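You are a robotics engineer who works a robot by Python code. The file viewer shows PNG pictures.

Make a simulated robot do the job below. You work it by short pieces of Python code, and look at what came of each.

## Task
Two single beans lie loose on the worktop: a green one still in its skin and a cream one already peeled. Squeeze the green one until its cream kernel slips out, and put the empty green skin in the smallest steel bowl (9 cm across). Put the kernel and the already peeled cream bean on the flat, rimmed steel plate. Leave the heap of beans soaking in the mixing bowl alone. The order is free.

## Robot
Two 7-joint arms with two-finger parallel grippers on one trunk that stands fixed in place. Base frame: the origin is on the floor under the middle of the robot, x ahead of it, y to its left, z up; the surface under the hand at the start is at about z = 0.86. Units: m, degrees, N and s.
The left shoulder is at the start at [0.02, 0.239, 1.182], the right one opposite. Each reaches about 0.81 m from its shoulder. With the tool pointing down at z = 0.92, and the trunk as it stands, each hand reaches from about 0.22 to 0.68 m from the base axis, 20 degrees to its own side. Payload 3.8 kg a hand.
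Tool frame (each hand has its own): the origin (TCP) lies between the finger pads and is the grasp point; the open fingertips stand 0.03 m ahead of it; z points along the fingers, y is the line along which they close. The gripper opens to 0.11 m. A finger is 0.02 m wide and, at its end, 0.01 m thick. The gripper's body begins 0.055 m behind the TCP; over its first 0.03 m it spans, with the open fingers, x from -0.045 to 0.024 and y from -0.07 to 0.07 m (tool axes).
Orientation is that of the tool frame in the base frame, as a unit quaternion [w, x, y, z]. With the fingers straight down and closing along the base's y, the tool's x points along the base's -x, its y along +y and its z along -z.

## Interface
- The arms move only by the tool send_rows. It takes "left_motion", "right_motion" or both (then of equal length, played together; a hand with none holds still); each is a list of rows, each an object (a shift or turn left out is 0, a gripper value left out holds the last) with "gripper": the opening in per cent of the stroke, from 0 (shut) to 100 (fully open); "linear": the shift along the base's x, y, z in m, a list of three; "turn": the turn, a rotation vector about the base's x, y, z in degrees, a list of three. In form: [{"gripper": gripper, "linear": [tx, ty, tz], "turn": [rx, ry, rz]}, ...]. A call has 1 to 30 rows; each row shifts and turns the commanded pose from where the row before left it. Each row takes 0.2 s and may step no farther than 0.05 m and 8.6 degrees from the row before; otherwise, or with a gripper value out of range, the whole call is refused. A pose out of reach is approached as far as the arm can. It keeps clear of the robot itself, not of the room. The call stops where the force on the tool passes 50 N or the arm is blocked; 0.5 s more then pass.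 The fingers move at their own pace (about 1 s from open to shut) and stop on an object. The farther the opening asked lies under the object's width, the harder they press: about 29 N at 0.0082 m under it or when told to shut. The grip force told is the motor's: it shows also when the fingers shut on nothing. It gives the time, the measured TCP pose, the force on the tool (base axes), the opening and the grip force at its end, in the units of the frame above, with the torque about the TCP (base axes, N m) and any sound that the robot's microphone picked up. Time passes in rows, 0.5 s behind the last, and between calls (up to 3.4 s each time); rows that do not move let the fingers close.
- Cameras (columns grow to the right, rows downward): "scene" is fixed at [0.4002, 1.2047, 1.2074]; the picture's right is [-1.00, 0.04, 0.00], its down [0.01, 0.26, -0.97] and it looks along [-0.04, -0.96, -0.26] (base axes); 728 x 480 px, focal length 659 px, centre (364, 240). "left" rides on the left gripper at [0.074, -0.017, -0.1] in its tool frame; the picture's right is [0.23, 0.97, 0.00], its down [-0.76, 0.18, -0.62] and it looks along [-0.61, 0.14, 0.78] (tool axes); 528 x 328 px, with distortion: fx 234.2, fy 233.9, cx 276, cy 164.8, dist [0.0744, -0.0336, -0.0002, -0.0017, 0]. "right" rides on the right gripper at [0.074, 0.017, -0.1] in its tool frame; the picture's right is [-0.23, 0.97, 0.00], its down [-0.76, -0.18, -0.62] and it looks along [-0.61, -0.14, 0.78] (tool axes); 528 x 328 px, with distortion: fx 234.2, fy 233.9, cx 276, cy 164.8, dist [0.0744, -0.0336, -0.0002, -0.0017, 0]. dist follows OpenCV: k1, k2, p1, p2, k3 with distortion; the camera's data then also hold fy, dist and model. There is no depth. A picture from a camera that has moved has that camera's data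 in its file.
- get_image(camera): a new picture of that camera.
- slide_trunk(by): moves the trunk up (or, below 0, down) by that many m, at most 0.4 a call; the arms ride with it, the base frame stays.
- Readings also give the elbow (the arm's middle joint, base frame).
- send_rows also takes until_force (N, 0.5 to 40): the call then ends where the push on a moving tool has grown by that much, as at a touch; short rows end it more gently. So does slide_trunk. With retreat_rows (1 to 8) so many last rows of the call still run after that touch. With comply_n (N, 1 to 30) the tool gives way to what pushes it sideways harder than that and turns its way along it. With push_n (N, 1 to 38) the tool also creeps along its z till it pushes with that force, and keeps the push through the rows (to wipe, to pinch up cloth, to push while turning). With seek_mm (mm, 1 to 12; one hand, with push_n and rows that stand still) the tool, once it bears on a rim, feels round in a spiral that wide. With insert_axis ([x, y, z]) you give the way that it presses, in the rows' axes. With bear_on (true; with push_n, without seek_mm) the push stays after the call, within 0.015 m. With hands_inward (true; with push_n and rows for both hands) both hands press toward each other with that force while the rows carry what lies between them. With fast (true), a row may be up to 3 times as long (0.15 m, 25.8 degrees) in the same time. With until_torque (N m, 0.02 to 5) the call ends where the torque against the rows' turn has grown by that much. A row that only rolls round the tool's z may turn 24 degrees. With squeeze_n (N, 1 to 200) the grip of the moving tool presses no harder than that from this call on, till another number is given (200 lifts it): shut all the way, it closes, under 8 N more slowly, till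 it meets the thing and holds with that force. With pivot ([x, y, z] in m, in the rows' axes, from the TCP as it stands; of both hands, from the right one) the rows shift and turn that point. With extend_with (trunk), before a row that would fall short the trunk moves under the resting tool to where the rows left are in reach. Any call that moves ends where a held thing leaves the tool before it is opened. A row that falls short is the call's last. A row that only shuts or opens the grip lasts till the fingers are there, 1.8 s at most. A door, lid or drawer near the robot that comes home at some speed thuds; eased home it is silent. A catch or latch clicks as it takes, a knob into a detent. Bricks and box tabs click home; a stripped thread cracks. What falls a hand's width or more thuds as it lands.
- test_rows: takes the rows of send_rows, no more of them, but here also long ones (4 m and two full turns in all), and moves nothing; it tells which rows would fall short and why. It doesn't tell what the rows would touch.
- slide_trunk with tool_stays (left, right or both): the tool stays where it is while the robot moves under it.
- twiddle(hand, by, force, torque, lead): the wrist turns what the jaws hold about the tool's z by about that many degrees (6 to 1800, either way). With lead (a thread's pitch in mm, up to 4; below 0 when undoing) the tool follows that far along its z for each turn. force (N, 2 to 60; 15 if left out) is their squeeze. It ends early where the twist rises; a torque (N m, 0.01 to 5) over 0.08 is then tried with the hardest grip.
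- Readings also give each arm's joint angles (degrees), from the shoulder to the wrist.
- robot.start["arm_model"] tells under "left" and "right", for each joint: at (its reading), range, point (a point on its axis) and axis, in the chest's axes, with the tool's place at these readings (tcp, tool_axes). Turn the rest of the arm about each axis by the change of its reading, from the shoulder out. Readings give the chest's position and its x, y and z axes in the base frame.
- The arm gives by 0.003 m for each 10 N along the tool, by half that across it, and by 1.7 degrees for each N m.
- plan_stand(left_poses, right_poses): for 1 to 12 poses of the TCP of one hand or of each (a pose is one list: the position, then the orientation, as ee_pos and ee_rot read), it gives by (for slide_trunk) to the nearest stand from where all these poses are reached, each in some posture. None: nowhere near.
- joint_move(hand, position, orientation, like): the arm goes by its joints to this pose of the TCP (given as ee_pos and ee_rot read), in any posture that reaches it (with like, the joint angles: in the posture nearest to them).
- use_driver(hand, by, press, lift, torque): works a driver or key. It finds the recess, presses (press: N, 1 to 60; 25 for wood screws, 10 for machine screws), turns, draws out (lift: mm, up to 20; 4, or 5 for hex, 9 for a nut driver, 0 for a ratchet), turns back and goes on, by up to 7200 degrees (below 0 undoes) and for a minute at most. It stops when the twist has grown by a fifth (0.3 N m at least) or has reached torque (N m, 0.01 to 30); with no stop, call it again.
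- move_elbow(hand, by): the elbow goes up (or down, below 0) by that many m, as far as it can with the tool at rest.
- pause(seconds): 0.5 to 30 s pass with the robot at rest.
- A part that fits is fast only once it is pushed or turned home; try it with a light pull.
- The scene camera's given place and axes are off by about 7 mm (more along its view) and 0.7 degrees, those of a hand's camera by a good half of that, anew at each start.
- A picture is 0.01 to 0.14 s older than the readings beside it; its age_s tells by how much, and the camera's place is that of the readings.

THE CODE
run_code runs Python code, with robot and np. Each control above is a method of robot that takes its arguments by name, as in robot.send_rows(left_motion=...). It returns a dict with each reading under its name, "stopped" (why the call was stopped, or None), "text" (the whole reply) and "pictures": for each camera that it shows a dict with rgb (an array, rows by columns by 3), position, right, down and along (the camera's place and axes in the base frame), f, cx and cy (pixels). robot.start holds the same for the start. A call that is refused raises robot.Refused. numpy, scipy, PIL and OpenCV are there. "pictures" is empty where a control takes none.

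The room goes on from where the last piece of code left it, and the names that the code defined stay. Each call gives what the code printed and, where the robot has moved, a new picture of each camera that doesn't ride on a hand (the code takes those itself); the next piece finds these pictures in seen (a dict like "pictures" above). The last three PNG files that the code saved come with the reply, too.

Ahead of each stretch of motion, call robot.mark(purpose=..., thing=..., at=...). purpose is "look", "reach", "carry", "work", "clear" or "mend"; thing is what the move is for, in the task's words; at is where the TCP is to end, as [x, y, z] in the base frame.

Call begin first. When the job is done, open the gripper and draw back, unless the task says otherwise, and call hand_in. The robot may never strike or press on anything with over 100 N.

Request:
begin()

```text
The code runs in /workdir/runs/start0.
t: 0.0
left_ee_pos: [0.3743, 0.4515, 1.1589]
left_ee_rot: [0.0, -0.001, 1.0, 0.001]
left_force: [-0.5, 0.0, -0.5]
left_wrist_torque: [-0.02, -0.02, 0.01]
left_width: 0.1103
left_grip_force: 0.0
left_joint angles: [-14.1, 117.3, 22.1, 99.6, 117.0, -91.3, 18.6]
left_elbow: [0.0822, 0.5198, 1.3265]
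right_ee_pos: [0.4181, 0.0486, 1.1288]
right_ee_rot: [-0.001, 0.001, 1.0, -0.001]
right_force: [-1.3, 0.2, 0.4]
right_wrist_torque: [0.02, 0.03, -0.01]
right_width: 0.1101
right_grip_force: 0.1
right_joint angles: [97.2, 2.8, -74.5, 81.0, -85.1, 106.7, -100.1]
right_elbow: [0.3428, -0.2253, 1.2293]
trunk travel left (down, up): [-0.279, 0.291]
chest position: [0.0012, 0.0001, 1.1821]
chest axes: [[1.0, 0.0, 0.0], [0.0, 1.0, 0.0], [0.0, 0.0, 1.0]]
at 0 s; pictures: scene
```

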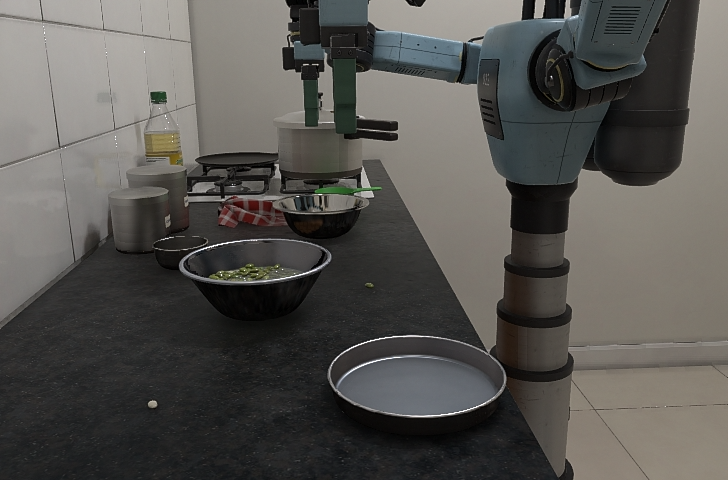

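```python
from PIL import Image
import cv2
print(robot.start.keys())
print(robot.start['arm_model'])
P={}
for c in ['scene','left','right']:
    r=robot.get_image(camera=c)
    P[c]=r['pictures'][c]
    print(c,{k:v for k,v in P[c].items() if k!='rgb'})
    im=Image.fromarray(P[c]['rgb']); im.resize((im.width*2,im.height*2),Image.LANCZOS).save(c+'.png')
```

```text
dict_keys(['stopped', 'text', 't', 'left_ee_pos', 'left_ee_rot', 'left_force', 'left_wrist_torque', 'left_width', 'left_grip_force', 'left_joint angles', 'left_elbow', 'right_ee_pos', 'right_ee_rot', 'right_force', 'right_wrist_torque', 'right_width', 'right_grip_force', 'right_joint angles', 'right_elbow', 'trunk travel left (down, up)', 'chest position', 'chest axes', 'pictures', 'arm_model'])
{'left': {'at': [-14.12, 117.29, 22.09, 99.59, 117.03, -91.28, 18.61], 'range': [[-66.0, 170.0], [-23.0, 147.0], [-147.0, 147.0], [2.0, 144.0], [-164.0, 164.0], [-115.0, 115.0], [-172.0, 172.0]], 'point': [[0.02, 0.1698, 0.0], [0.02, 0.2388, 0.0], [0.0308, 0.3248, 0.043], [0.0851, 0.5202, 0.1462], [0.1834, 0.515, 0.1618], [0.3752, 0.4506, 0.1664], [0.3752, 0.4506, 0.1114]], 'axis': [[0.0, -1.0, 0.0], [0.9698, 0.0, -0.244], [-0.1119, -0.8887, -0.4446], [0.1637, 0.4248, -0.8903], [-0.9478, 0.3181, -0.0225], [-0.3182, -0.948, -0.0004], [-0.0003, -0.0004, 1.0]], 'slides': [False, False, False, False, False, False, False], 'tcp': [0.3753, 0.4507, -0.0236], 'tool_axes': [[-1.0, -0.001, -0.0003], [-0.001, 1.0, 0.0004], [0.0003, 0.0004, -1.0]]}, 'right': {'at': [97.21, 2.81, -74.54, 80.99, -85.12, 106.66, -100.13], 'range': [[-66.0, 170.0], [-23.0, 147.0], [-147.0, 147.0], [2.0, 144.0], [-164.0, 164.0], [-115.0, 115.0], [-172.0, 172.0]], 'point': [[0.02, -0.1698, 0.0], [0.02, -0.2388, 0.0], [0.1158, -0.2436, 0.0121], [0.3399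, -0.2261, 0.0484], [0.3848, -0.1422, 0.0781], [0.4189, 0.0486, 0.1361], [0.4189, 0.0486, 0.0811]], 'axis': [[0.0, -1.0, 0.0], [0.1255, 0.0, -0.9921], [0.9909, -0.049, 0.1253], [-0.1339, -0.2662, 0.9546], [0.1684, 0.9431, 0.2867], [-0.9844, 0.1758, 0.0], [0.0, -0.0001, -1.0]], 'slides': [False, False, False, False, False, False, False], 'tcp': [0.4189, 0.0486, -0.0539], 'tool_axes': [[-1.0, 0.0, 0.0], [0.0, 1.0, -0.0001], [0.0, -0.0001, -1.0]]}}
scene {'position': array([0.4002, 1.2047, 1.2074]), 'right': array([-0.9991,  0.0429,  0.    ]), 'down': array([ 0.0112,  0.2602, -0.9655]), 'along': array([-0.0415, -0.9646, -0.2604]), 'f': 659.4, 'cx': 364.0, 'cy': 240.0, 'age_s': 0.038}
left {'position': array([0.302 , 0.4345, 1.2572]), 'right': array([-2.283e-01,  9.736e-01, -6.000e-04]), 'down': array([0.7608, 0.1787, 0.6238]), 'along': array([ 0.6075,  0.142 , -0.7815]), 'f': 234.2, 'cx': 276.0, 'cy': 164.8, 'fy': 233.9, 'dist': array([ 0.0744, -0.0336, -0.0002, -0.0017,  0.    ]), 'model': 'radial', 'age_s': 0.049}
right {'position': array([0.3447, 0.0651, 1.2296]), 'right': array([2.273e-01, 9.739e-01, 1.000e-04]), 'down': array([ 0.7621, -0.1779,  0.6225]), 'along': array([ 0.6062, -0.1413, -0.7827]), 'f': 234.2, 'cx': 276.0, 'cy': 164.8, 'fy': 233.9, 'dist': array([ 0.0744, -0.0336, -0.0002, -0.0017,  0.    ]), 'model': 'radial', 'age_s': 0.022}
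at 0 s; pictures: scene.png, left.png, right.png
```

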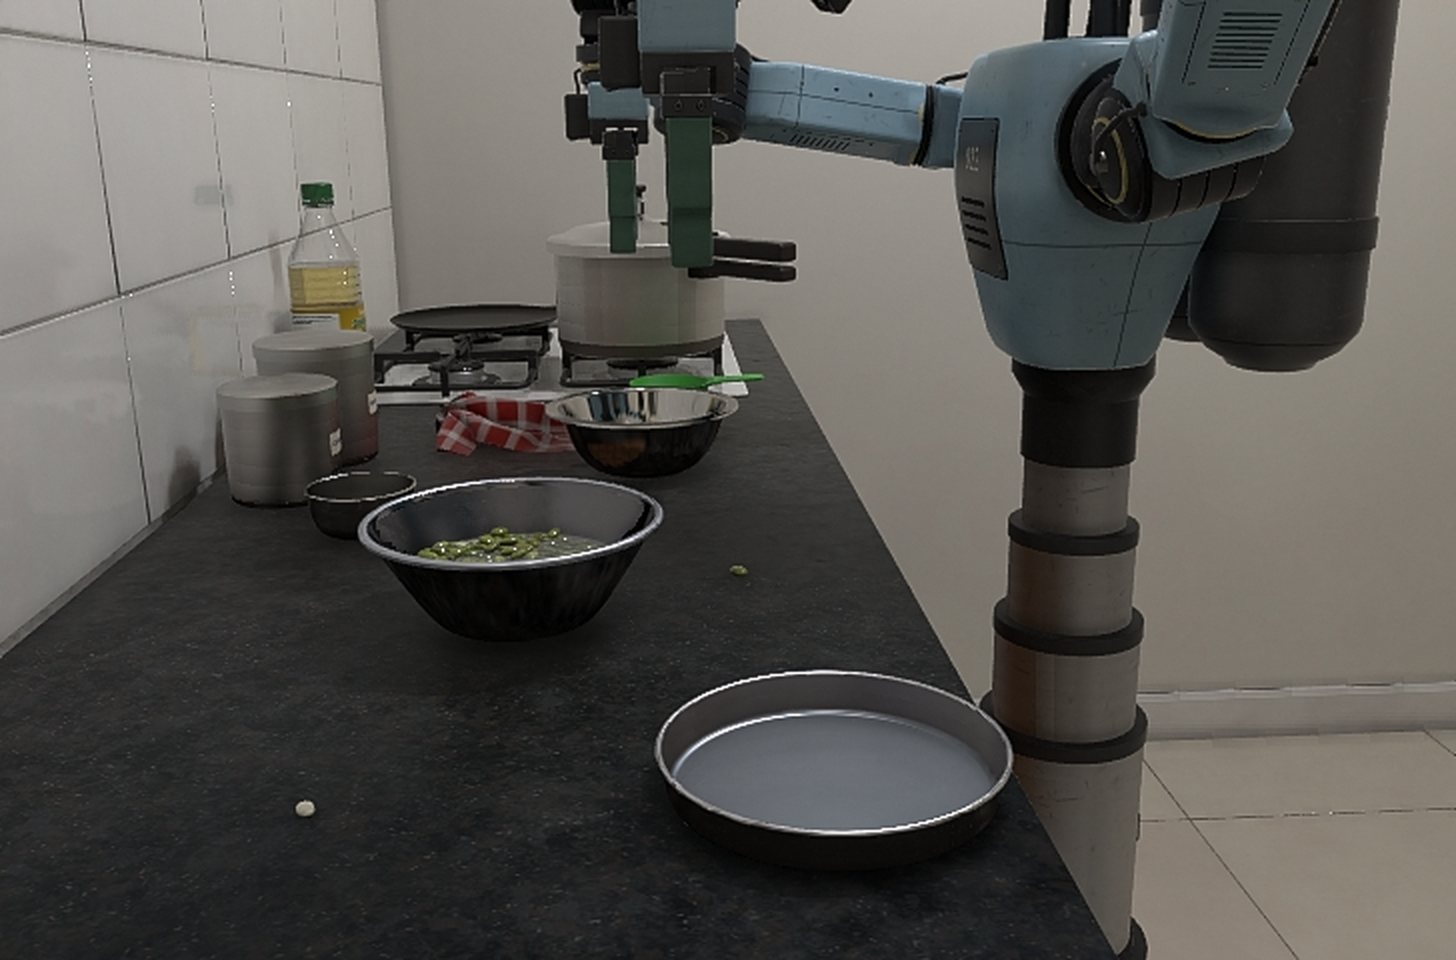

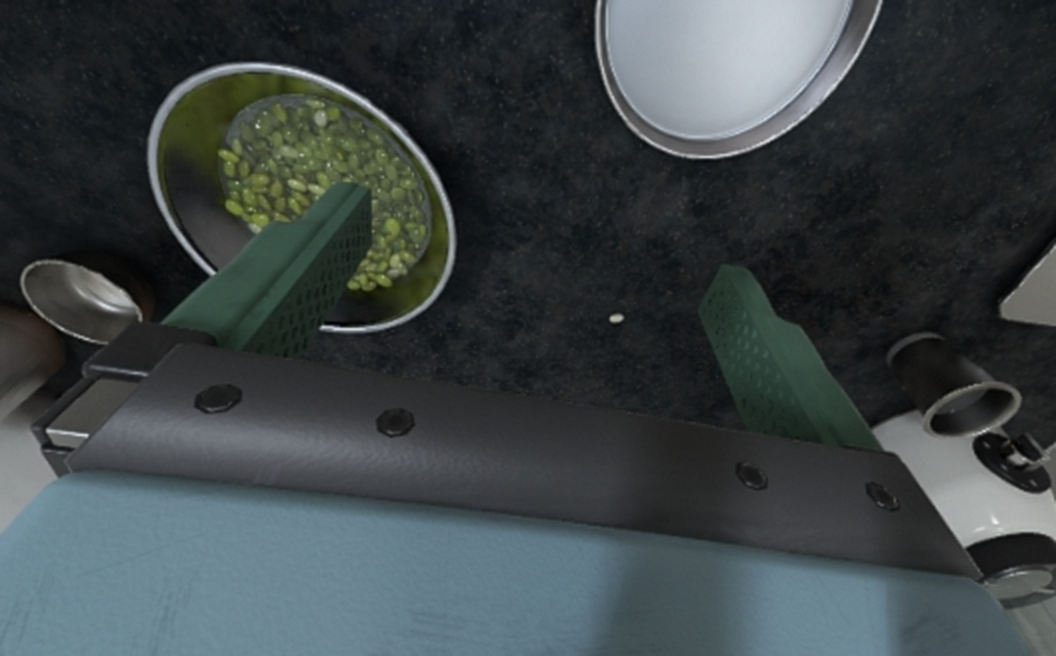

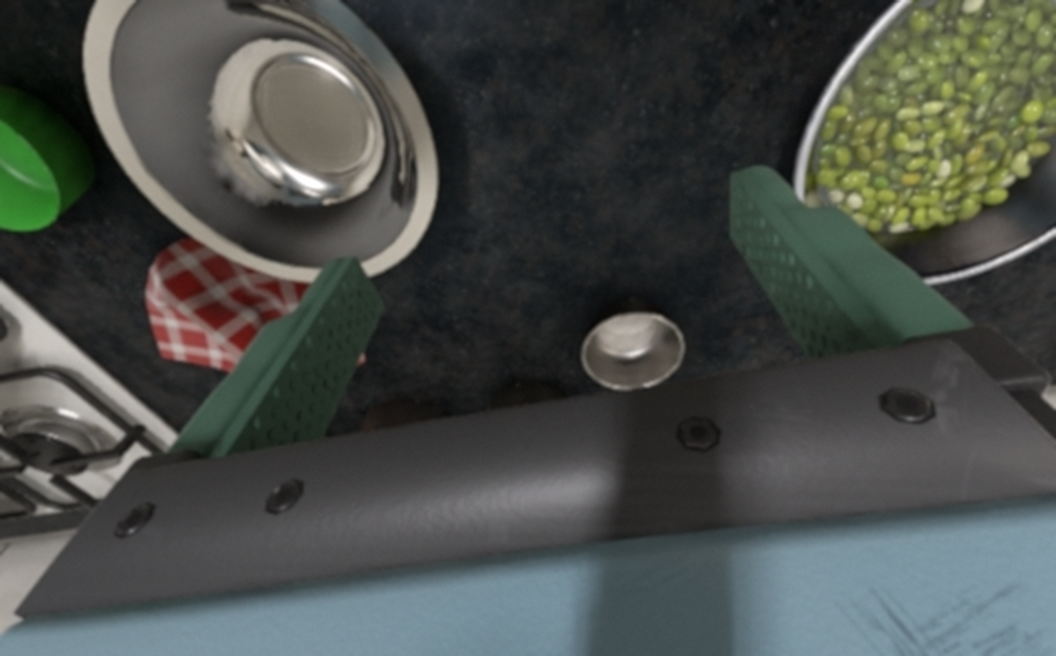

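```python
def ray(p,u,v):
    if 'dist' in p:
        K=np.array([[p['f'],0,p['cx']],[0,p['fy'],p['cy']],[0,0,1]])
        x,y=cv2.undistortPoints(np.array([[[u,v]]],float),K,np.array(p['dist'],float))[0,0]
    else:
        x,y=(u-p['cx'])/p['f'],(v-p['cy'])/p['f']
    d=np.array(p['along'])+x*np.array(p['right'])+y*np.array(p['down'])
    return np.array(p['position']),d/np.linalg.norm(d)
def onz(p,u,v,z):
    o,d=ray(p,u,v); return o+d*(z-o[2])/d[2]
def proj(p,X):
    X=np.atleast_2d(np.array(X,float))-p['position']
    c=np.stack([X@p['right'],X@p['down'],X@p['along']],1)
    if 'dist' in p:
        K=np.array([[p['f'],0,p['cx']],[0,p['fy'],p['cy']],[0,0,1]])
        return cv2.projectPoints(c,np.zeros(3),np.zeros(3),K,np.array(p['dist'],float))[0][:,0]
    return np.stack([p['cx']+p['f']*c[:,0]/c[:,2],p['cy']+p['f']*c[:,1]/c[:,2]],1)
def tri(rs):
    A=np.zeros((3,3));b=np.zeros(3)
    for o,d in rs:
        M=np.eye(3)-np.outer(d,d);A+=M;b+=M@o
    X=np.linalg.solve(A,b)
    return X,[np.linalg.norm(np.cross(X-o,d)) for o,d in rs]
def crop(p,u,v,w,name,s=None,h=None):
    h=h or w
    u=int(round(u));v=int(round(v))
    s=s or max(1,int(400/w))
    im=Image.fromarray(p['rgb']).crop((u-w,v-h,u+w,v+h)).resize((2*w*s,2*h*s),Image.BICUBIC); im.save(name); print(name,'origin',u-w,v-h,'scale',s)
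    return im
np.set_printoptions(precision=4,suppress=True)
S=P['scene'];L=P['left'];R=P['right']
print('cream',onz(S,152.3,404,0.865),onz(L,308,159,0.865),tri([ray(S,152.3,404),ray(L,308,159)]))
print('green',onz(S,369,285,0.865))
print('small bowl',tri([ray(S,180.5,243),ray(R,316.5,175),ray(L,41,151)]))
for z in (0.88,0.89,0.90):
  print(z,'plate',onz(S,328,377,z),onz(S,507,377,z),onz(S,418,336,z),onz(S,418,417,z))
  print([onz(L,*q,z) for q in [(298,10),(310,56),(350,79),(400,58),(440,3)]])
crop(S,369,285,20,'a.png');crop(S,152,404,20,'b.png');crop(L,308,159,20,'c.png')
```

```text
cream [0.5931 0.5797 0.865 ] [0.5763 0.5676 0.865 ] (array([0.5903, 0.5714, 0.8565]), [np.float64(0.006636019072465482), np.float64(0.006636019072465375)])
green [0.3495 0.2114 0.865 ]
small bowl (array([0.6624, 0.0724, 0.8905]), [np.float64(0.015693599185757964), np.float64(0.009837893467607741), np.float64(0.006282698143306072)])
0.88 plate [0.4111 0.5564 0.88  ] [0.2185 0.5646 0.88  ] [0.3008 0.4509 0.88  ] [0.3244 0.6431 0.88  ]
[array([0.3324, 0.4716, 0.88  ]), array([0.3819, 0.5051, 0.88  ]), array([0.3998, 0.5772, 0.88  ]), array([0.3557, 0.6359, 0.88  ]), array([0.285 , 0.6491, 0.88  ])]
0.89 plate [0.4108 0.5762 0.89  ] [0.2241 0.5842 0.89  ] [0.3039 0.4739 0.89  ] [0.3267 0.6602 0.89  ]
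[array([0.3316, 0.4706, 0.89  ]), array([0.3798, 0.5032, 0.89  ]), array([0.3972, 0.5734, 0.89  ]), array([0.3543, 0.6306, 0.89  ]), array([0.2855, 0.6434, 0.89  ])]
0.9 plate [0.4105 0.596  0.9   ] [0.2296 0.6037 0.9   ] [0.3069 0.4969 0.9   ] [0.329  0.6774 0.9   ]
[array([0.3308, 0.4697, 0.9   ]), array([0.3777, 0.5013, 0.9   ]), array([0.3946, 0.5696, 0.9   ]), array([0.3529, 0.6253, 0.9   ]), array([0.2859, 0.6377, 0.9   ])]
a.png origin 349 265 scale 20
b.png origin 132 384 scale 20
c.png origin 288 139 scale 20
at 0 s; pictures: a.png, b.png, c.png
```

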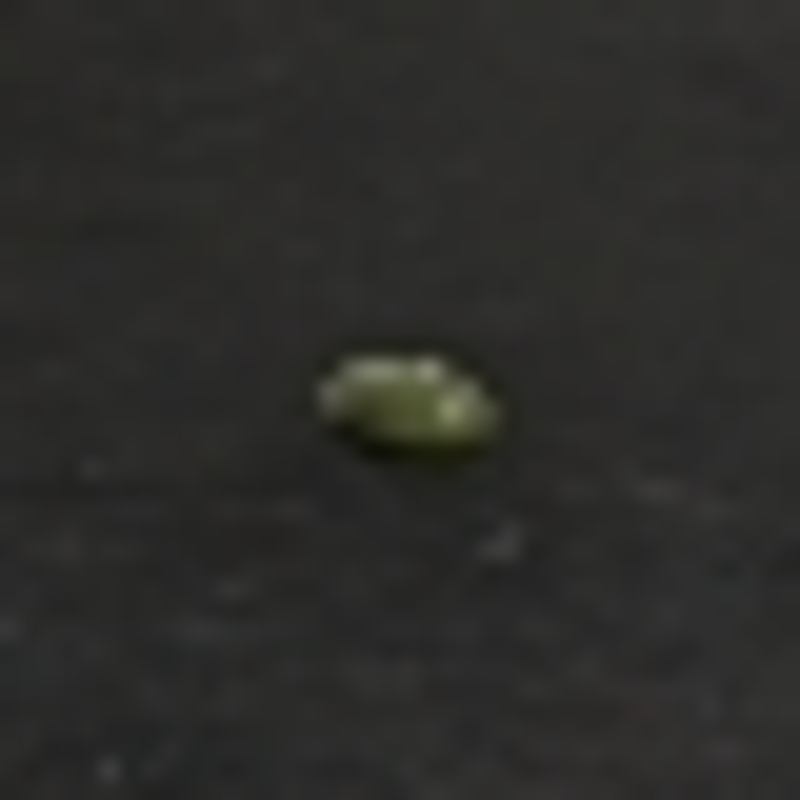

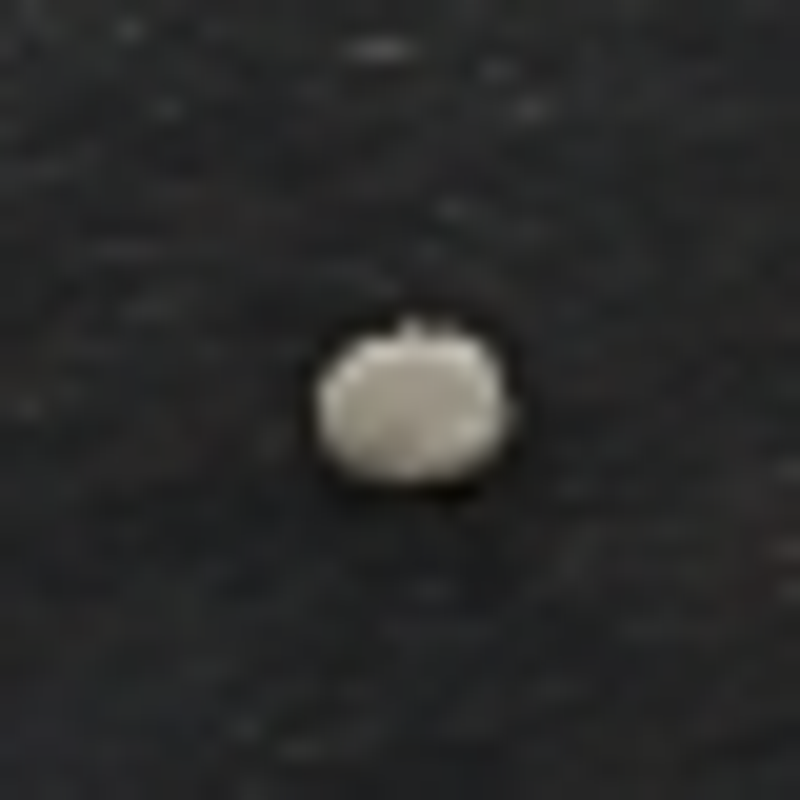

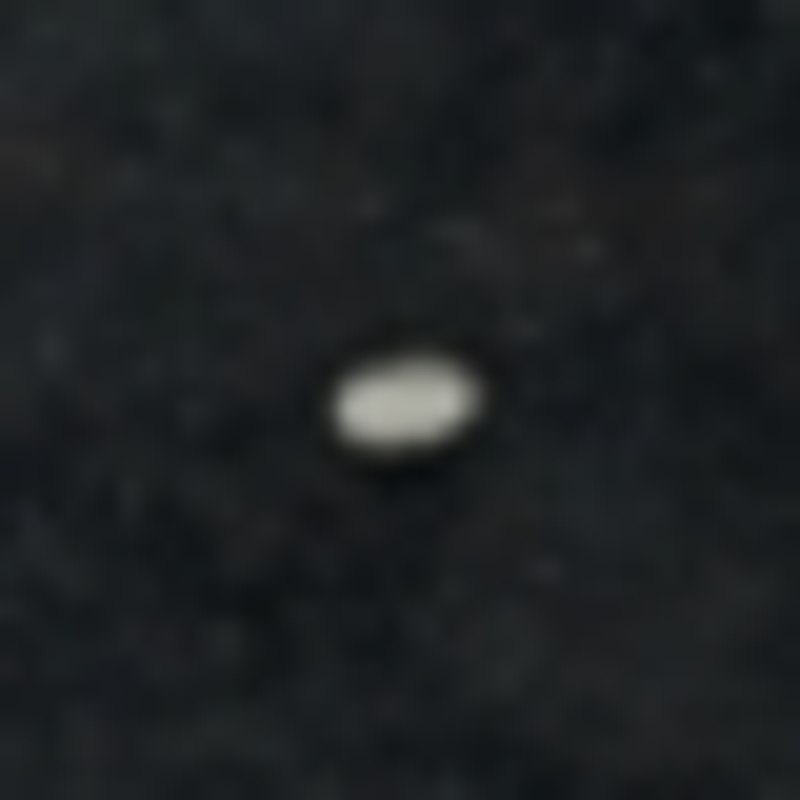

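```python
from scipy.spatial.transform import Rotation as Rot, Slerp
def q2R(q): return Rot.from_quat([q[1],q[2],q[3],q[0]])
def R2q(r): x,y,z,w=r.as_quat(); return [w,x,y,z]
DOWN=q2R([0,0,1,0])
def yawR(a): return Rot.from_euler('z',a,degrees=True)*DOWN
crop(R,316,175,40,'a.png');crop(L,45,151,45,'b.png');crop(S,181,250,40,'c.png')
poses=[[0.58,0.57,0.89]+R2q(yawR(-66)),[0.305,0.56,0.895]+R2q(yawR(-30)),[0.345,0.2,0.89]+R2q(yawR(-30)),[0.66,0.07,0.905]+R2q(yawR(-30))]
for p in poses: print(robot.plan_stand(left_poses=[p])['text'])
print(robot.plan_stand(left_poses=poses)['text'])
```

```text
a.png origin 276 135 scale 10
b.png origin 0 106 scale 8
c.png origin 141 210 scale 10
by: None
by: 0.0
by: 0.0
by: None
by: None
at 0 s; pictures: scene, a.png, b.png, c.png
```

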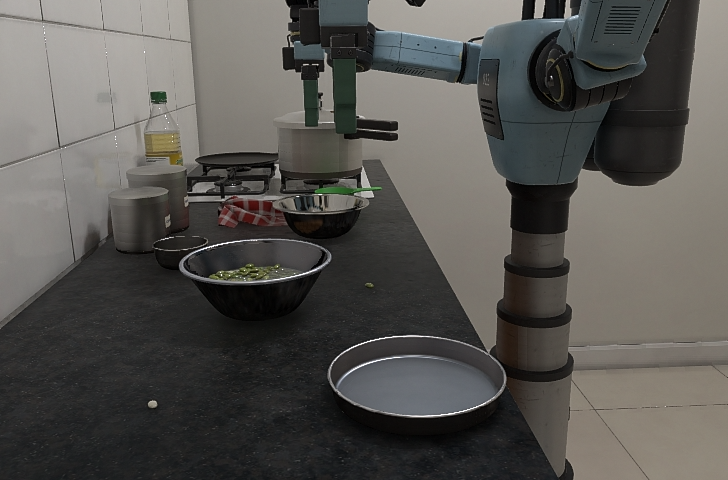

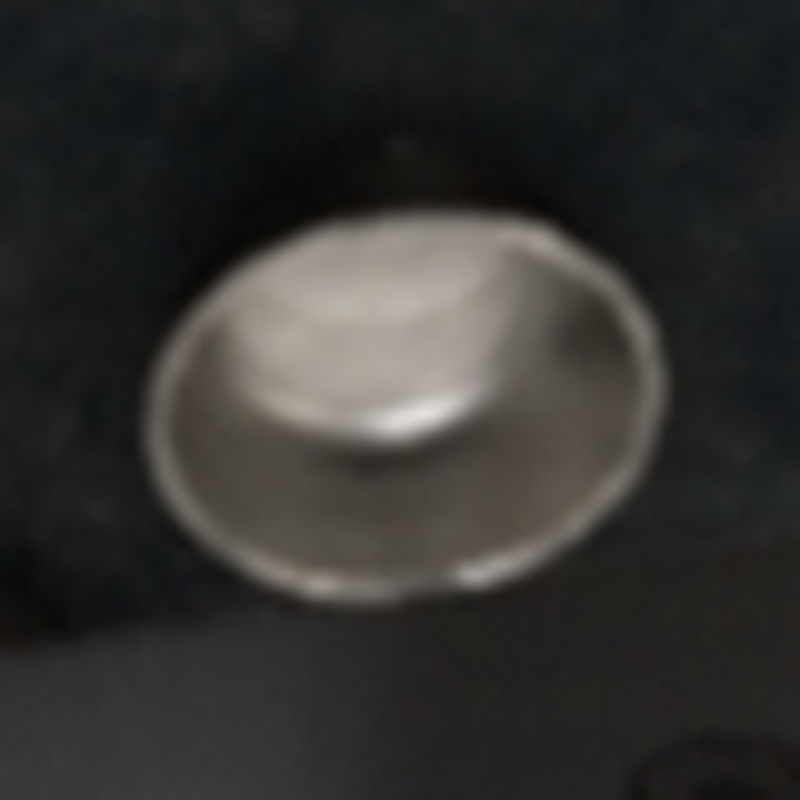

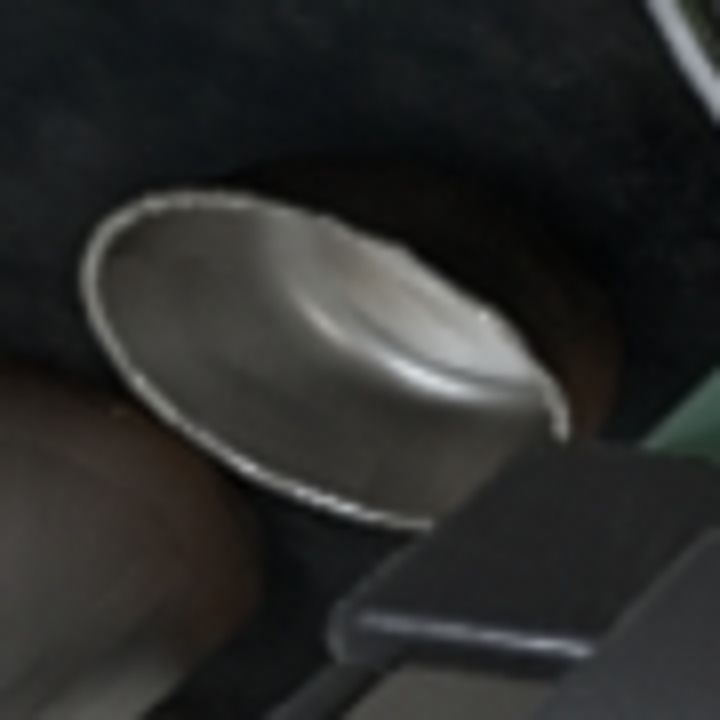

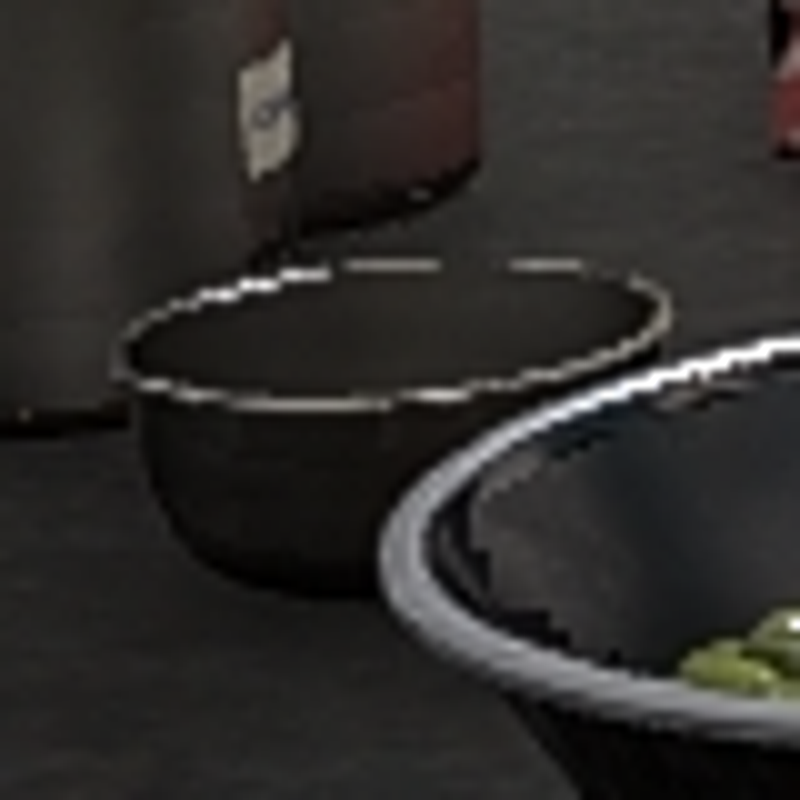

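```python
from scipy.optimize import least_squares
def pts(lst,o,s): return [(o[0]+x/s-0.5,o[1]+y/s-0.5) for x,y in lst]
rR=pts([(153,430),(200,310),(300,240),(430,215),(540,240),(630,305),(657,390),(620,490),(490,577),(330,590),(220,545)],(276,135),10)
rL=pts([(90,280),(120,220),(200,198),(320,220),(400,250),(490,318),(560,420),(400,520),(320,500),(240,462),(140,385)],(0,106),8)
rS=pts([(120,360),(230,290),(390,264),(550,264),(665,310),(610,357),(430,397),(300,405),(160,388)],(141,210),10)
def circ(p,pp,z):
    X=np.array([onz(p,u,v,z)[:2] for u,v in pp])
    f=least_squares(lambda a:np.linalg.norm(X-a[:2],axis=1)-a[2],[*X.mean(0),0.04]); return f.x,np.std(f.fun)
for z in (0.89,0.895,0.90,0.905):
    print(z,circ(R,rR,z),circ(L,rL,z),circ(S,rS,z))
sh=np.array([0.02,0.239])
def lean(yaw,tilt,az):
    # fingers lean out toward azimuth az by tilt
    ax=np.array([np.sin(np.radians(az)),-np.cos(np.radians(az)),0])
    return Rot.from_rotvec(np.radians(tilt)*ax)*yawR(yaw)
print(lean(0,20,0).as_matrix())
for t in (5,10,15,20,25,30):
    print(t,[robot.plan_stand(left_poses=[p])['text'] for p in [[0.58,0.57,0.89]+R2q(lean(-66,t,30)),[0.58,0.57,0.89]+R2q(lean(24,t,24)),[0.58,0.57,0.89]+R2q(lean(-66,t,114)),[0.66,0.07,0.92]+R2q(lean(-15,t,-15))]])
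a=onz(L,288+333/20-.5,139+412/20-.5,0.863);b=onz(L,288+482/20-.5,139+390/20-.5,0.863);print(a,b,b-a)
```

```text
0.89 (array([0.6526, 0.0719, 0.0481]), np.float64(0.00039172760995733694)) (array([0.657 , 0.0727, 0.0462]), np.float64(0.0005042891099786515)) (array([0.6858, 0.032 , 0.0487]), np.float64(0.0009459453539093547))
0.895 (array([0.6481, 0.0718, 0.0474]), np.float64(0.000385960124533953)) (array([0.6522, 0.0776, 0.0455]), np.float64(0.0004974224281978774)) (array([0.6813, 0.0504, 0.0479]), np.float64(0.00093104388330582))
0.9 (array([0.6435, 0.0717, 0.0467]), np.float64(0.00038019263911054087)) (array([0.6473, 0.0825, 0.0449]), np.float64(0.0004905557464171555)) (array([0.6768, 0.0689, 0.0472]), np.float64(0.0009161424127023798))
0.905 (array([0.639 , 0.0716, 0.046 ]), np.float64(0.0003744251536871226)) (array([0.6425, 0.0875, 0.0443]), np.float64(0.0004836890646363653)) (array([0.6723, 0.0874, 0.0464]), np.float64(0.0009012409420988871))
[[-0.9397  0.      0.342 ]
 [ 0.      1.      0.    ]
 [-0.342   0.     -0.9397]]
5 ['by: None', 'by: None', 'by: None', 'by: None']
10 ['by: None', 'by: None', 'by: None', 'by: None']
15 ['by: None', 'by: None', 'by: None', 'by: None']
20 ['by: -0.1', 'by: -0.1', 'by: None', 'by: None']
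25 ['by: -0.1', 'by: -0.1', 'by: None', 'by: -0.1']
30 ['by: -0.1', 'by: -0.1', 'by: None', 'by: -0.1']
[0.5798 0.5605 0.863 ] [0.5735 0.5748 0.863 ] [-0.0063  0.0143  0.    ]
at 0 s; pictures: scene
```

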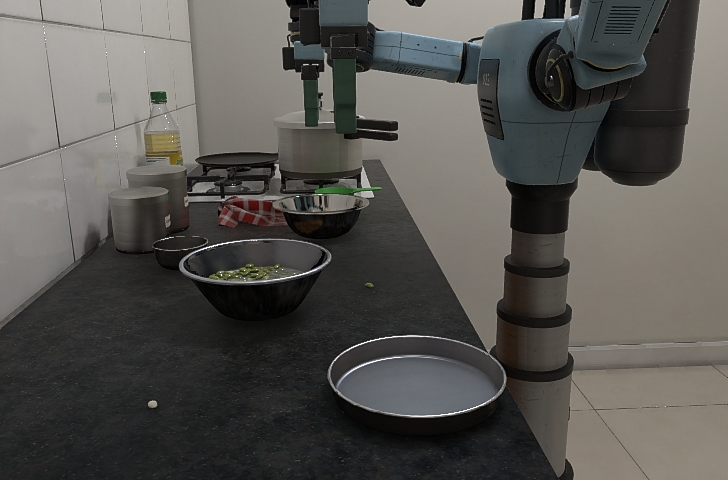

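```python
cream=np.array([0.578,0.568,0.863])
for t in (10,12,14,16,18,20):
    Rr=lean(28,t,28); tcp=cream-Rr.apply([0.003,0,0.029])
    print(t,tcp,robot.plan_stand(left_poses=[list(tcp)+R2q(Rr)])['text'])
AM=robot.start['arm_model']
def fk(q,hand='left'):
    m=AM[hand]; Rc=Rot.identity(); tc=np.zeros(3); P_=[]
    for i in range(7):
        p=np.array(m['point'][i]); r=Rot.from_rotvec(np.array(m['axis'][i])*np.radians(q[i]-m['at'][i]))
        P_.append(Rc.apply(p)+tc)
        tc=Rc.apply(p-r.apply(p))+tc; Rc=Rc*r
    return Rc.apply(m['tcp'])+tc, Rc*Rot.from_matrix(np.array(m['tool_axes']).T), np.array(P_)
for e in (2,10,20,30,40):
    q=list(AM['left']['at']);q[3]=e; P_=fk(q)[2]; print(e,np.linalg.norm(P_[5]-P_[1]))
crop(S,335,100,50,'a.png');crop(L,375,165,50,'b.png');crop(L,160,125,50,'c.png')
```

```text
10 [0.5762 0.567  0.8921] by: None
12 [0.5753 0.5665 0.892 ] by: None
14 [0.5744 0.5661 0.8919] by: None
16 [0.5735 0.5656 0.8917] by: -0.1
18 [0.5726 0.5651 0.8915] by: -0.1
20 [0.5717 0.5647 0.8913] by: -0.1
2 0.6208591472908864
10 0.6227212330272307
20 0.6207900612370095
30 0.6141423833807451
40 0.6028290356099518
a.png origin 285 50 scale 8
b.png origin 325 115 scale 8
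c.png origin 110 75 scale 8
at 0 s; pictures: scene, a.png, b.png, c.png
```

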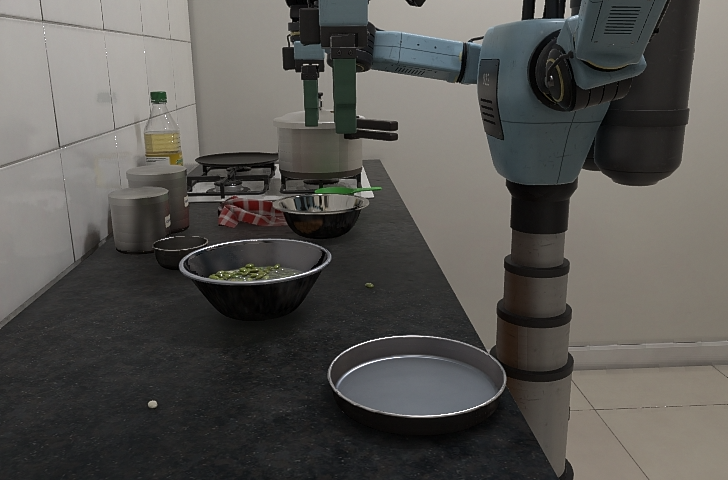

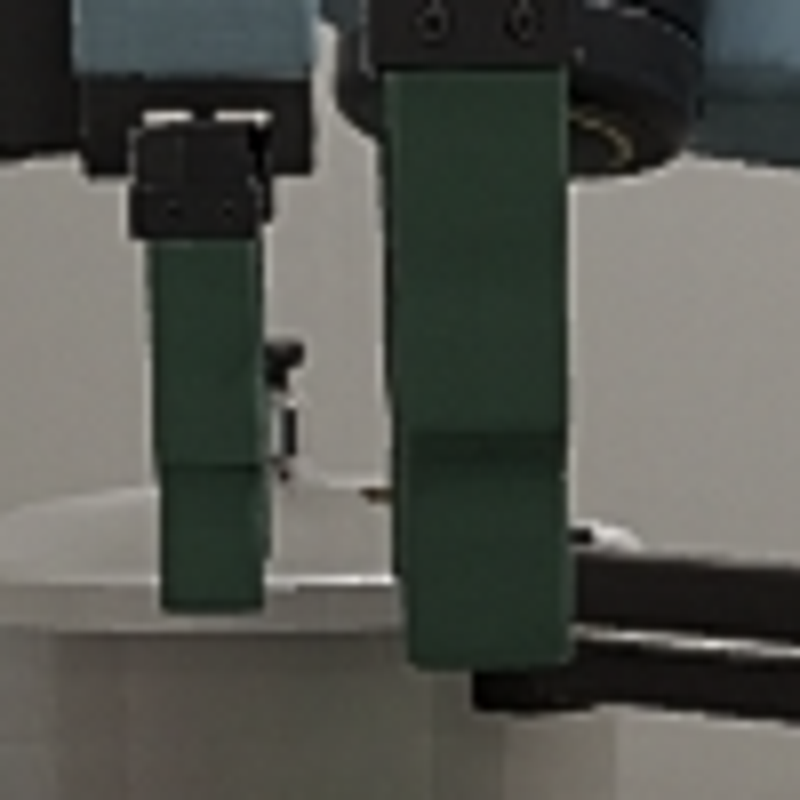

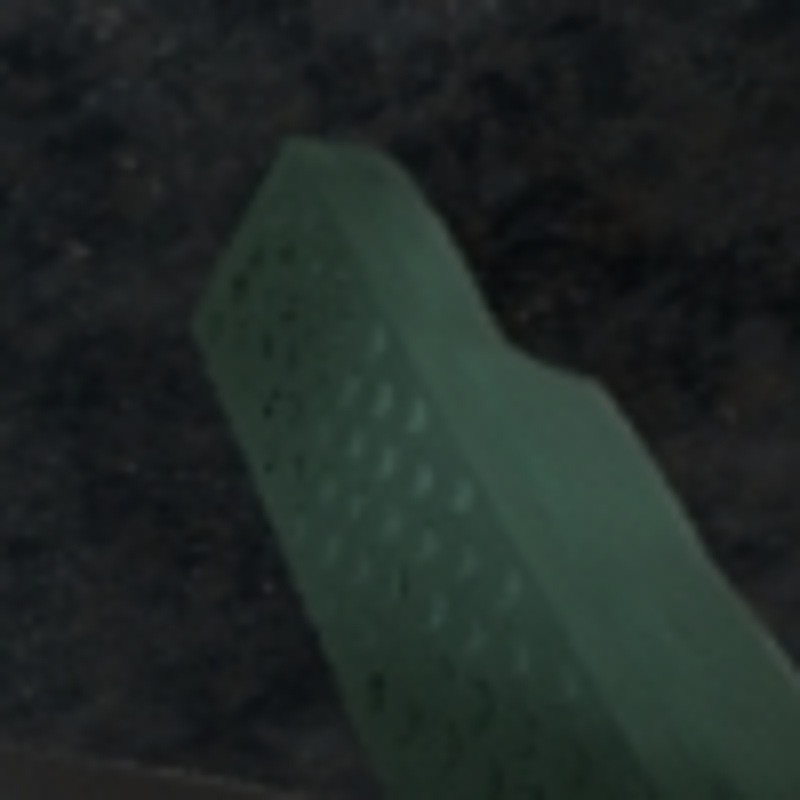

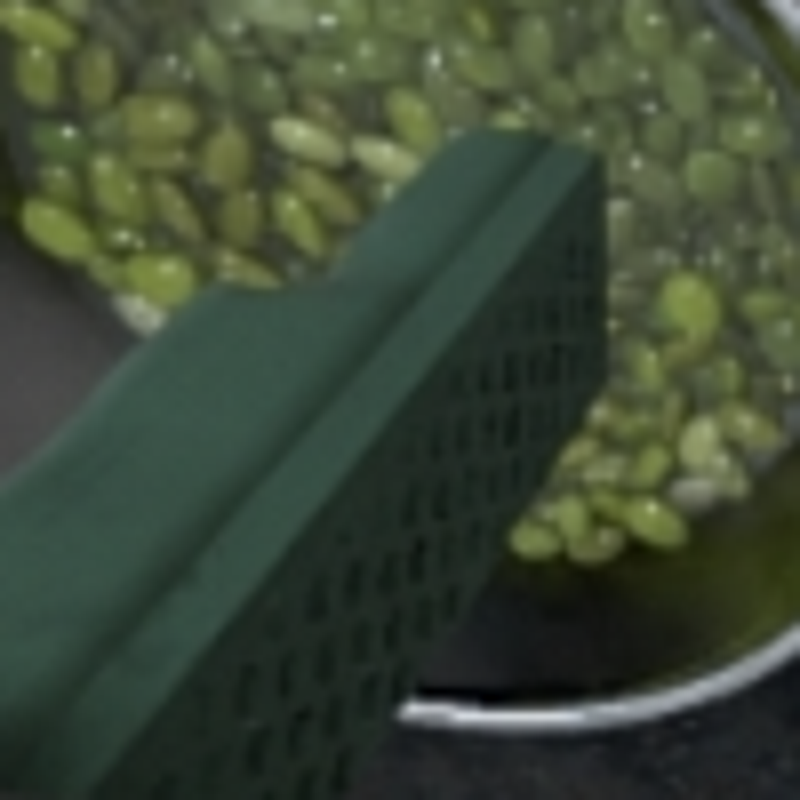

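```python
def toolcam(p,st,hand='left'):
    Rt=q2R(st[hand+'_ee_rot']).inv(); d=dict(p)
    d['position']=Rt.apply(p['position']-np.array(st[hand+'_ee_pos']))
    for k in('right','down','along'): d[k]=Rt.apply(p[k])
    return d
r=robot.get_image(camera='left'); print(r.keys())
TC=toolcam(L,robot.start);print({k:TC[k] for k in('position','right','down','along')})
corn=np.array([[.01,.055,.03],[-.01,.055,.03],[.01,-.055,.03],[-.01,-.055,.03]])
obs=np.array([(361.2,132.2),(349.1,155.6),(185.4,93.75),(185.9,122.25)])-.5
print(proj(TC,corn),obs)
ST=dict(robot.start)
def upd(r,show=True):
    ST.update({k:v for k,v in r.items() if k!='pictures'})
    if show: print(r['text'])
    return r
def path(hand,wps,R1=None,g=None,step=0.035,astep=7,n=None,g0=None,p0=None,R0=None):
    from scipy.interpolate import PchipInterpolator
    p0=np.array(ST[hand+'_ee_pos']) if p0 is None else np.array(p0); R0=q2R(ST[hand+'_ee_rot']) if R0 is None else R0
    W=np.vstack([p0]+[np.array(w,float) for w in wps]); s=np.r_[0,np.cumsum(np.linalg.norm(np.diff(W,axis=0),axis=1)+1e-9)]
    rv=np.zeros(3) if R1 is None else (R1*R0.inv()).as_rotvec(degrees=True)
    if n is None: n=int(max(2,np.ceil(1.3*s[-1]/step),np.ceil(1.3*np.linalg.norm(rv)/astep)))
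    u=np.linspace(0,1,n+1); u=0.5*u+0.5*(0.5-0.5*np.cos(np.pi*u))
    X=PchipInterpolator(s/s[-1],W)(u); rows=[]
    for i in range(n):
        row={'linear':[float(a) for a in X[i+1]-X[i]],'turn':[float(a) for a in rv*(u[i+1]-u[i])]}
        if g is not None: row['gripper']=float(g)
        rows.append(row)
    return rows
RC=lean(28,15,28)
pre=cream-RC.apply([0.003,0,0.029])+np.array([0,0,0.045])
robot.mark(purpose='reach',thing='peeled cream bean',at=[float(a) for a in cream-RC.apply([0.003,0,0.029])])
upd(robot.slide_trunk(by=-0.1))
rows=path('left',[[0.50,0.535,1.02],pre],RC,g=30)
print(len(rows),robot.test_rows(left_motion=rows)['text'])
```

```text
dict_keys(['stopped', 'text', 'taken', 'pictures'])
{'position': array([ 0.0723, -0.0167, -0.0983]), 'right': array([0.2264, 0.9741, 0.0025]), 'down': array([-0.7612,  0.1784, -0.6234]), 'along': array([-0.6078,  0.1392,  0.7818])}
[[365.3376 133.2689]
 [351.6371 158.1102]
 [184.2471  94.2395]
 [184.8549 125.2728]] [[360.7  131.7 ]
 [348.6  155.1 ]
 [184.9   93.25]
 [185.4  121.75]]
t: 1.8
left_ee_pos: [0.3751, 0.4508, 1.0594]
left_ee_rot: [0.0, -0.001, 1.0, 0.001]
left_force: [-0.4, 0.5, -0.7]
left_wrist_torque: [0.03, -0.02, 0.0]
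left_width: 0.1103
left_grip_force: 0.2
left_joint angles: [-14.2, 117.2, 22.3, 99.6, 116.9, -91.4, 18.7]
left_elbow: [0.0855, 0.5194, 1.2274]
right_ee_pos: [0.4184, 0.0487, 1.0299]
right_ee_rot: [-0.001, 0.001, 1.0, -0.001]
right_force: [-0.2, -0.3, -0.1]
right_wrist_torque: [-0.02, -0.01, -0.03]
right_width: 0.1101
right_grip_force: 0.1
right_joint angles: [97.1, 2.8, -74.4, 81.0, -85.2, 106.8, -100.1]
right_elbow: [0.3432, -0.229, 1.1333]
trunk travel left (down, up): [-0.179, 0.391]
chest position: [-0.0011, -0.0004, 1.0821]
chest axes: [[1.0, 0.0, 0.0001], [0.0, 1.0, 0.0001], [-0.0001, -0.0001, 1.0]]
11 every row is in reach
at 2 s; pictures: scene
```

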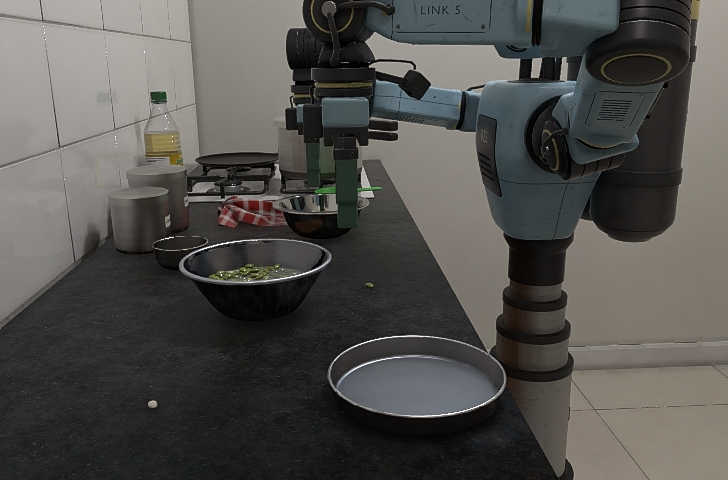

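```python
HIST=[(L,dict(robot.start))]
def snap(name='left.png',cam='left'):
    p=robot.get_image(camera=cam)['pictures'][cam]
    if cam=='left': HIST.append((p,dict(ST)))
    im=Image.fromarray(p['rgb']); im.resize((im.width*2,im.height*2),Image.LANCZOS).save(name); return p
L1=snap(); R1=snap('right.png','right')
def blob(p,u,v,w=15,thr=None):
    u=int(u);v=int(v); a=p['rgb'][v-w:v+w,u-w:u+w].astype(float).mean(2)
    thr=thr or (np.median(a)+a.max())/2
    n,lab,stt,cen=cv2.connectedComponentsWithStats((a>thr).astype(np.uint8))
    k=1+np.argmax(stt[1:,4]); ys,xs=np.nonzero(lab==k)
    return cen[k]+[u-w,v-w],np.stack([xs+u-w,ys+v-w],1)
c0,_=blob(L,308,159);c1,m1=blob(L1,*proj(L1,cream)[0]);print(c0,c1,tri([ray(L,*c0),ray(L1,*c1)]),onz(L1,*c1,0.863))
for t in (8,10,11,12,13,14,15):
    Rr=lean(28,t,28); tcp=cream-Rr.apply([0.003,0,0.029])
    print(t,robot.test_rows(left_motion=path('left',[[0.50,0.535,1.02],tcp+[0,0,0.045],tcp],Rr,g=30))['text'])
```

```text
[307.4737 158.7368] [313.4074 191.4444] (array([0.5785, 0.5671, 0.8616]), [np.float64(0.00037671635320722907), np.float64(0.00037671635320723796)]) [0.5773 0.5662 0.863 ]
8 left hand would fall short: row 9, 11 (row 9: joint 1, 2 at its end (1 is at the shoulder); short by 0.02 m and 2.0 degrees; another posture of the arm reaches the last pose; with extend_with the robot looks for a place from which the rows are in reach)
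10 left hand would fall short: row 9, 11 (row 9: joint 1, 2, 5 at its end (1 is at the shoulder); short by 0.008 m and 1.0 degrees; another posture of the arm reaches the last pose; with extend_with the robot looks for a place from which the rows are in reach)
11 left hand would fall short: row 10 (row 10: joint 1, 2, 5 at its end (1 is at the shoulder); short by 0.022 m and 2.0 degrees; another posture of the arm reaches the last pose; with extend_with the robot looks for a place from which the rows are in reach)
12 left hand would fall short: row 11 (row 11: joint 1, 2, 5 at its end (1 is at the shoulder); short by 0.011 m and 1.0 degrees; another posture of the arm reaches the last pose; with extend_with the robot looks for a place from which the rows are in reach)
13 every row is in reach
14 every row is in reach
15 every row is in reach
at 2 s; pictures: scene, left.png, right.png
```

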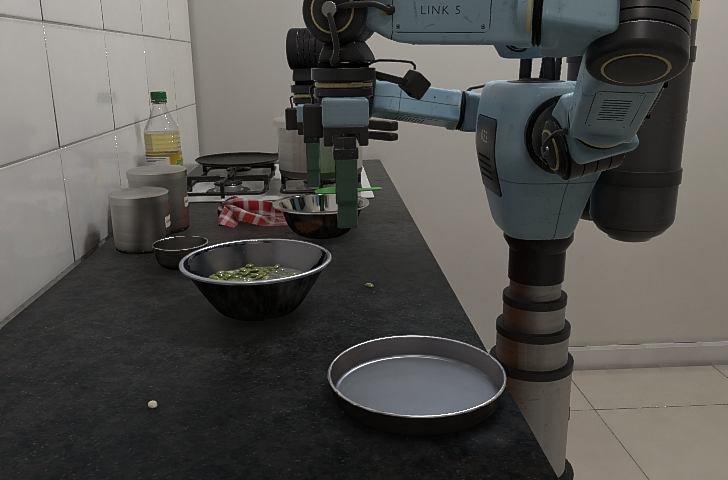

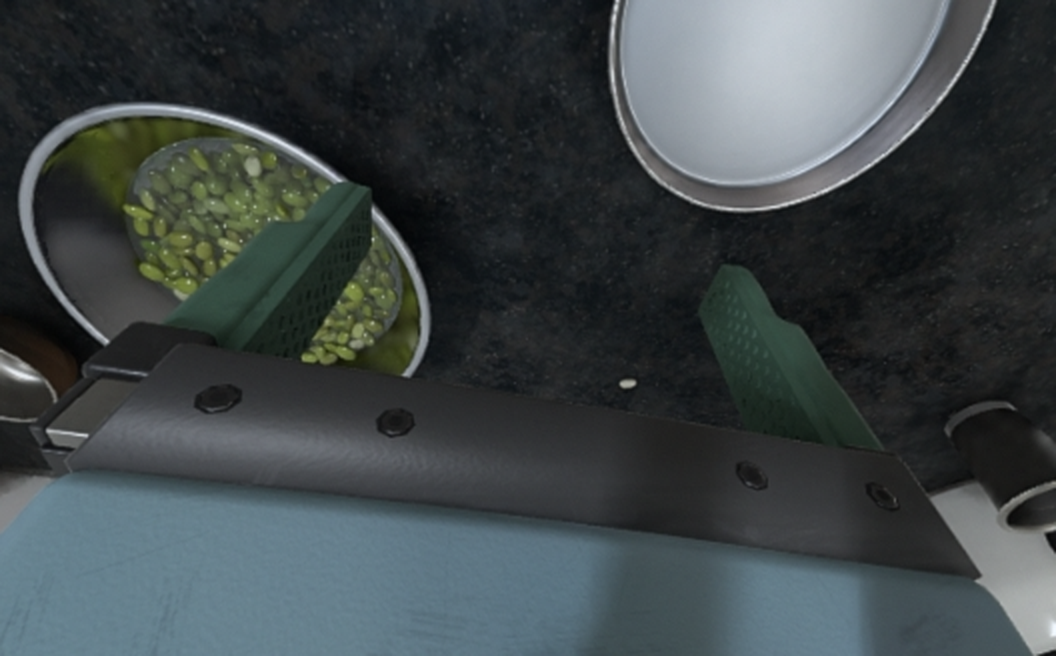

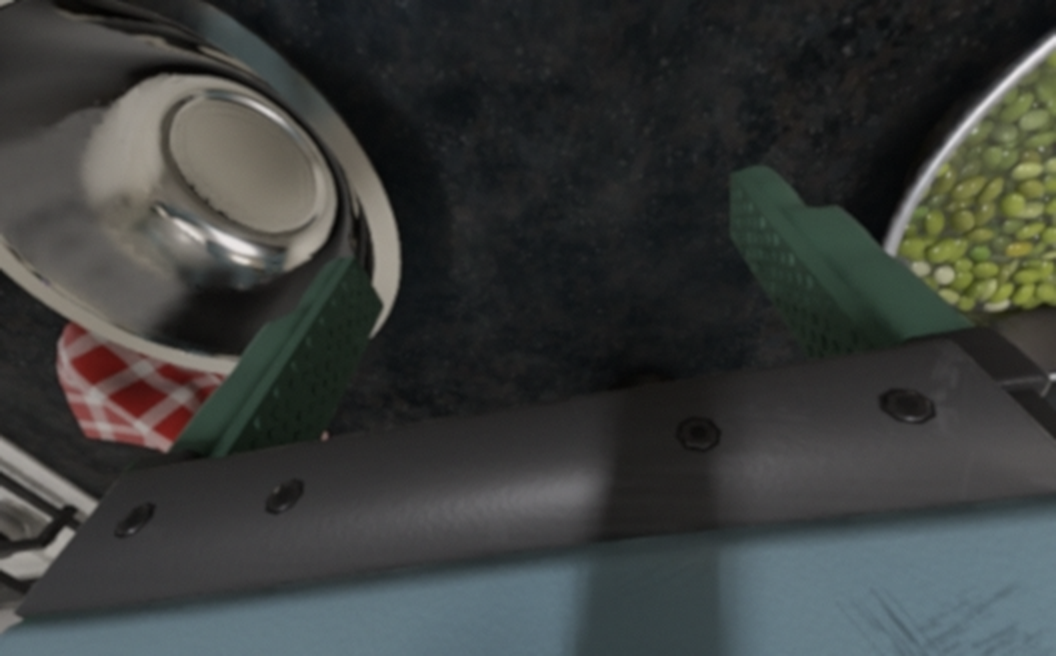

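```python
cream=np.array([0.578,0.567,0.863])
RC=lean(26,14,26); tcpC=cream-RC.apply([0.003,0,0.029])
robot.mark(purpose='reach',thing='peeled cream bean',at=[float(a) for a in tcpC])
rows=path('left',[[0.51,0.537,1.01],tcpC+[0,0,0.035]],RC,g=28)
print(robot.test_rows(left_motion=rows)['text'])
upd(robot.send_rows(left_motion=rows))
L2=snap(); print(proj(L2,cream))
crop(L2,265,115,50,'a.png')
```

```text
every row is in reach
t: 4.4
left_ee_pos: [0.5755, 0.5656, 0.925]
left_ee_rot: [0.118, -0.223, 0.967, 0.027]
left_force: [-0.1, 1.5, 0.4]
left_wrist_torque: [-0.03, -0.01, -0.03]
left_width: 0.0311
left_grip_force: 0.2
left_joint angles: [-67.4, 135.9, 34.3, 42.4, 127.6, -64.4, 12.7]
left_elbow: [0.2539, 0.4482, 1.1544]
right_ee_pos: [0.4182, 0.0484, 1.0284]
right_ee_rot: [-0.001, 0.001, 1.0, -0.001]
right_force: [-0.3, -0.3, 1.3]
right_wrist_torque: [0.0, 0.0, -0.02]
right_width: 0.1101
right_grip_force: 0.0
right_joint angles: [97.1, 2.8, -74.4, 81.1, -85.3, 106.7, -100.1]
right_elbow: [0.3399, -0.2257, 1.1299]
left joints allow a turn about the tool's z of: [180.0, -170.0]
trunk travel left (down, up): [-0.179, 0.391]
chest position: [-0.0012, -0.0002, 1.082]
chest axes: [[1.0, 0.0, 0.0002], [0.0, 1.0, -0.0001], [-0.0002, 0.0001, 1.0]]
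[[278.111   92.3454]]
a.png origin 215 65 scale 8
at 4 s; pictures: scene, left.png, a.png
```

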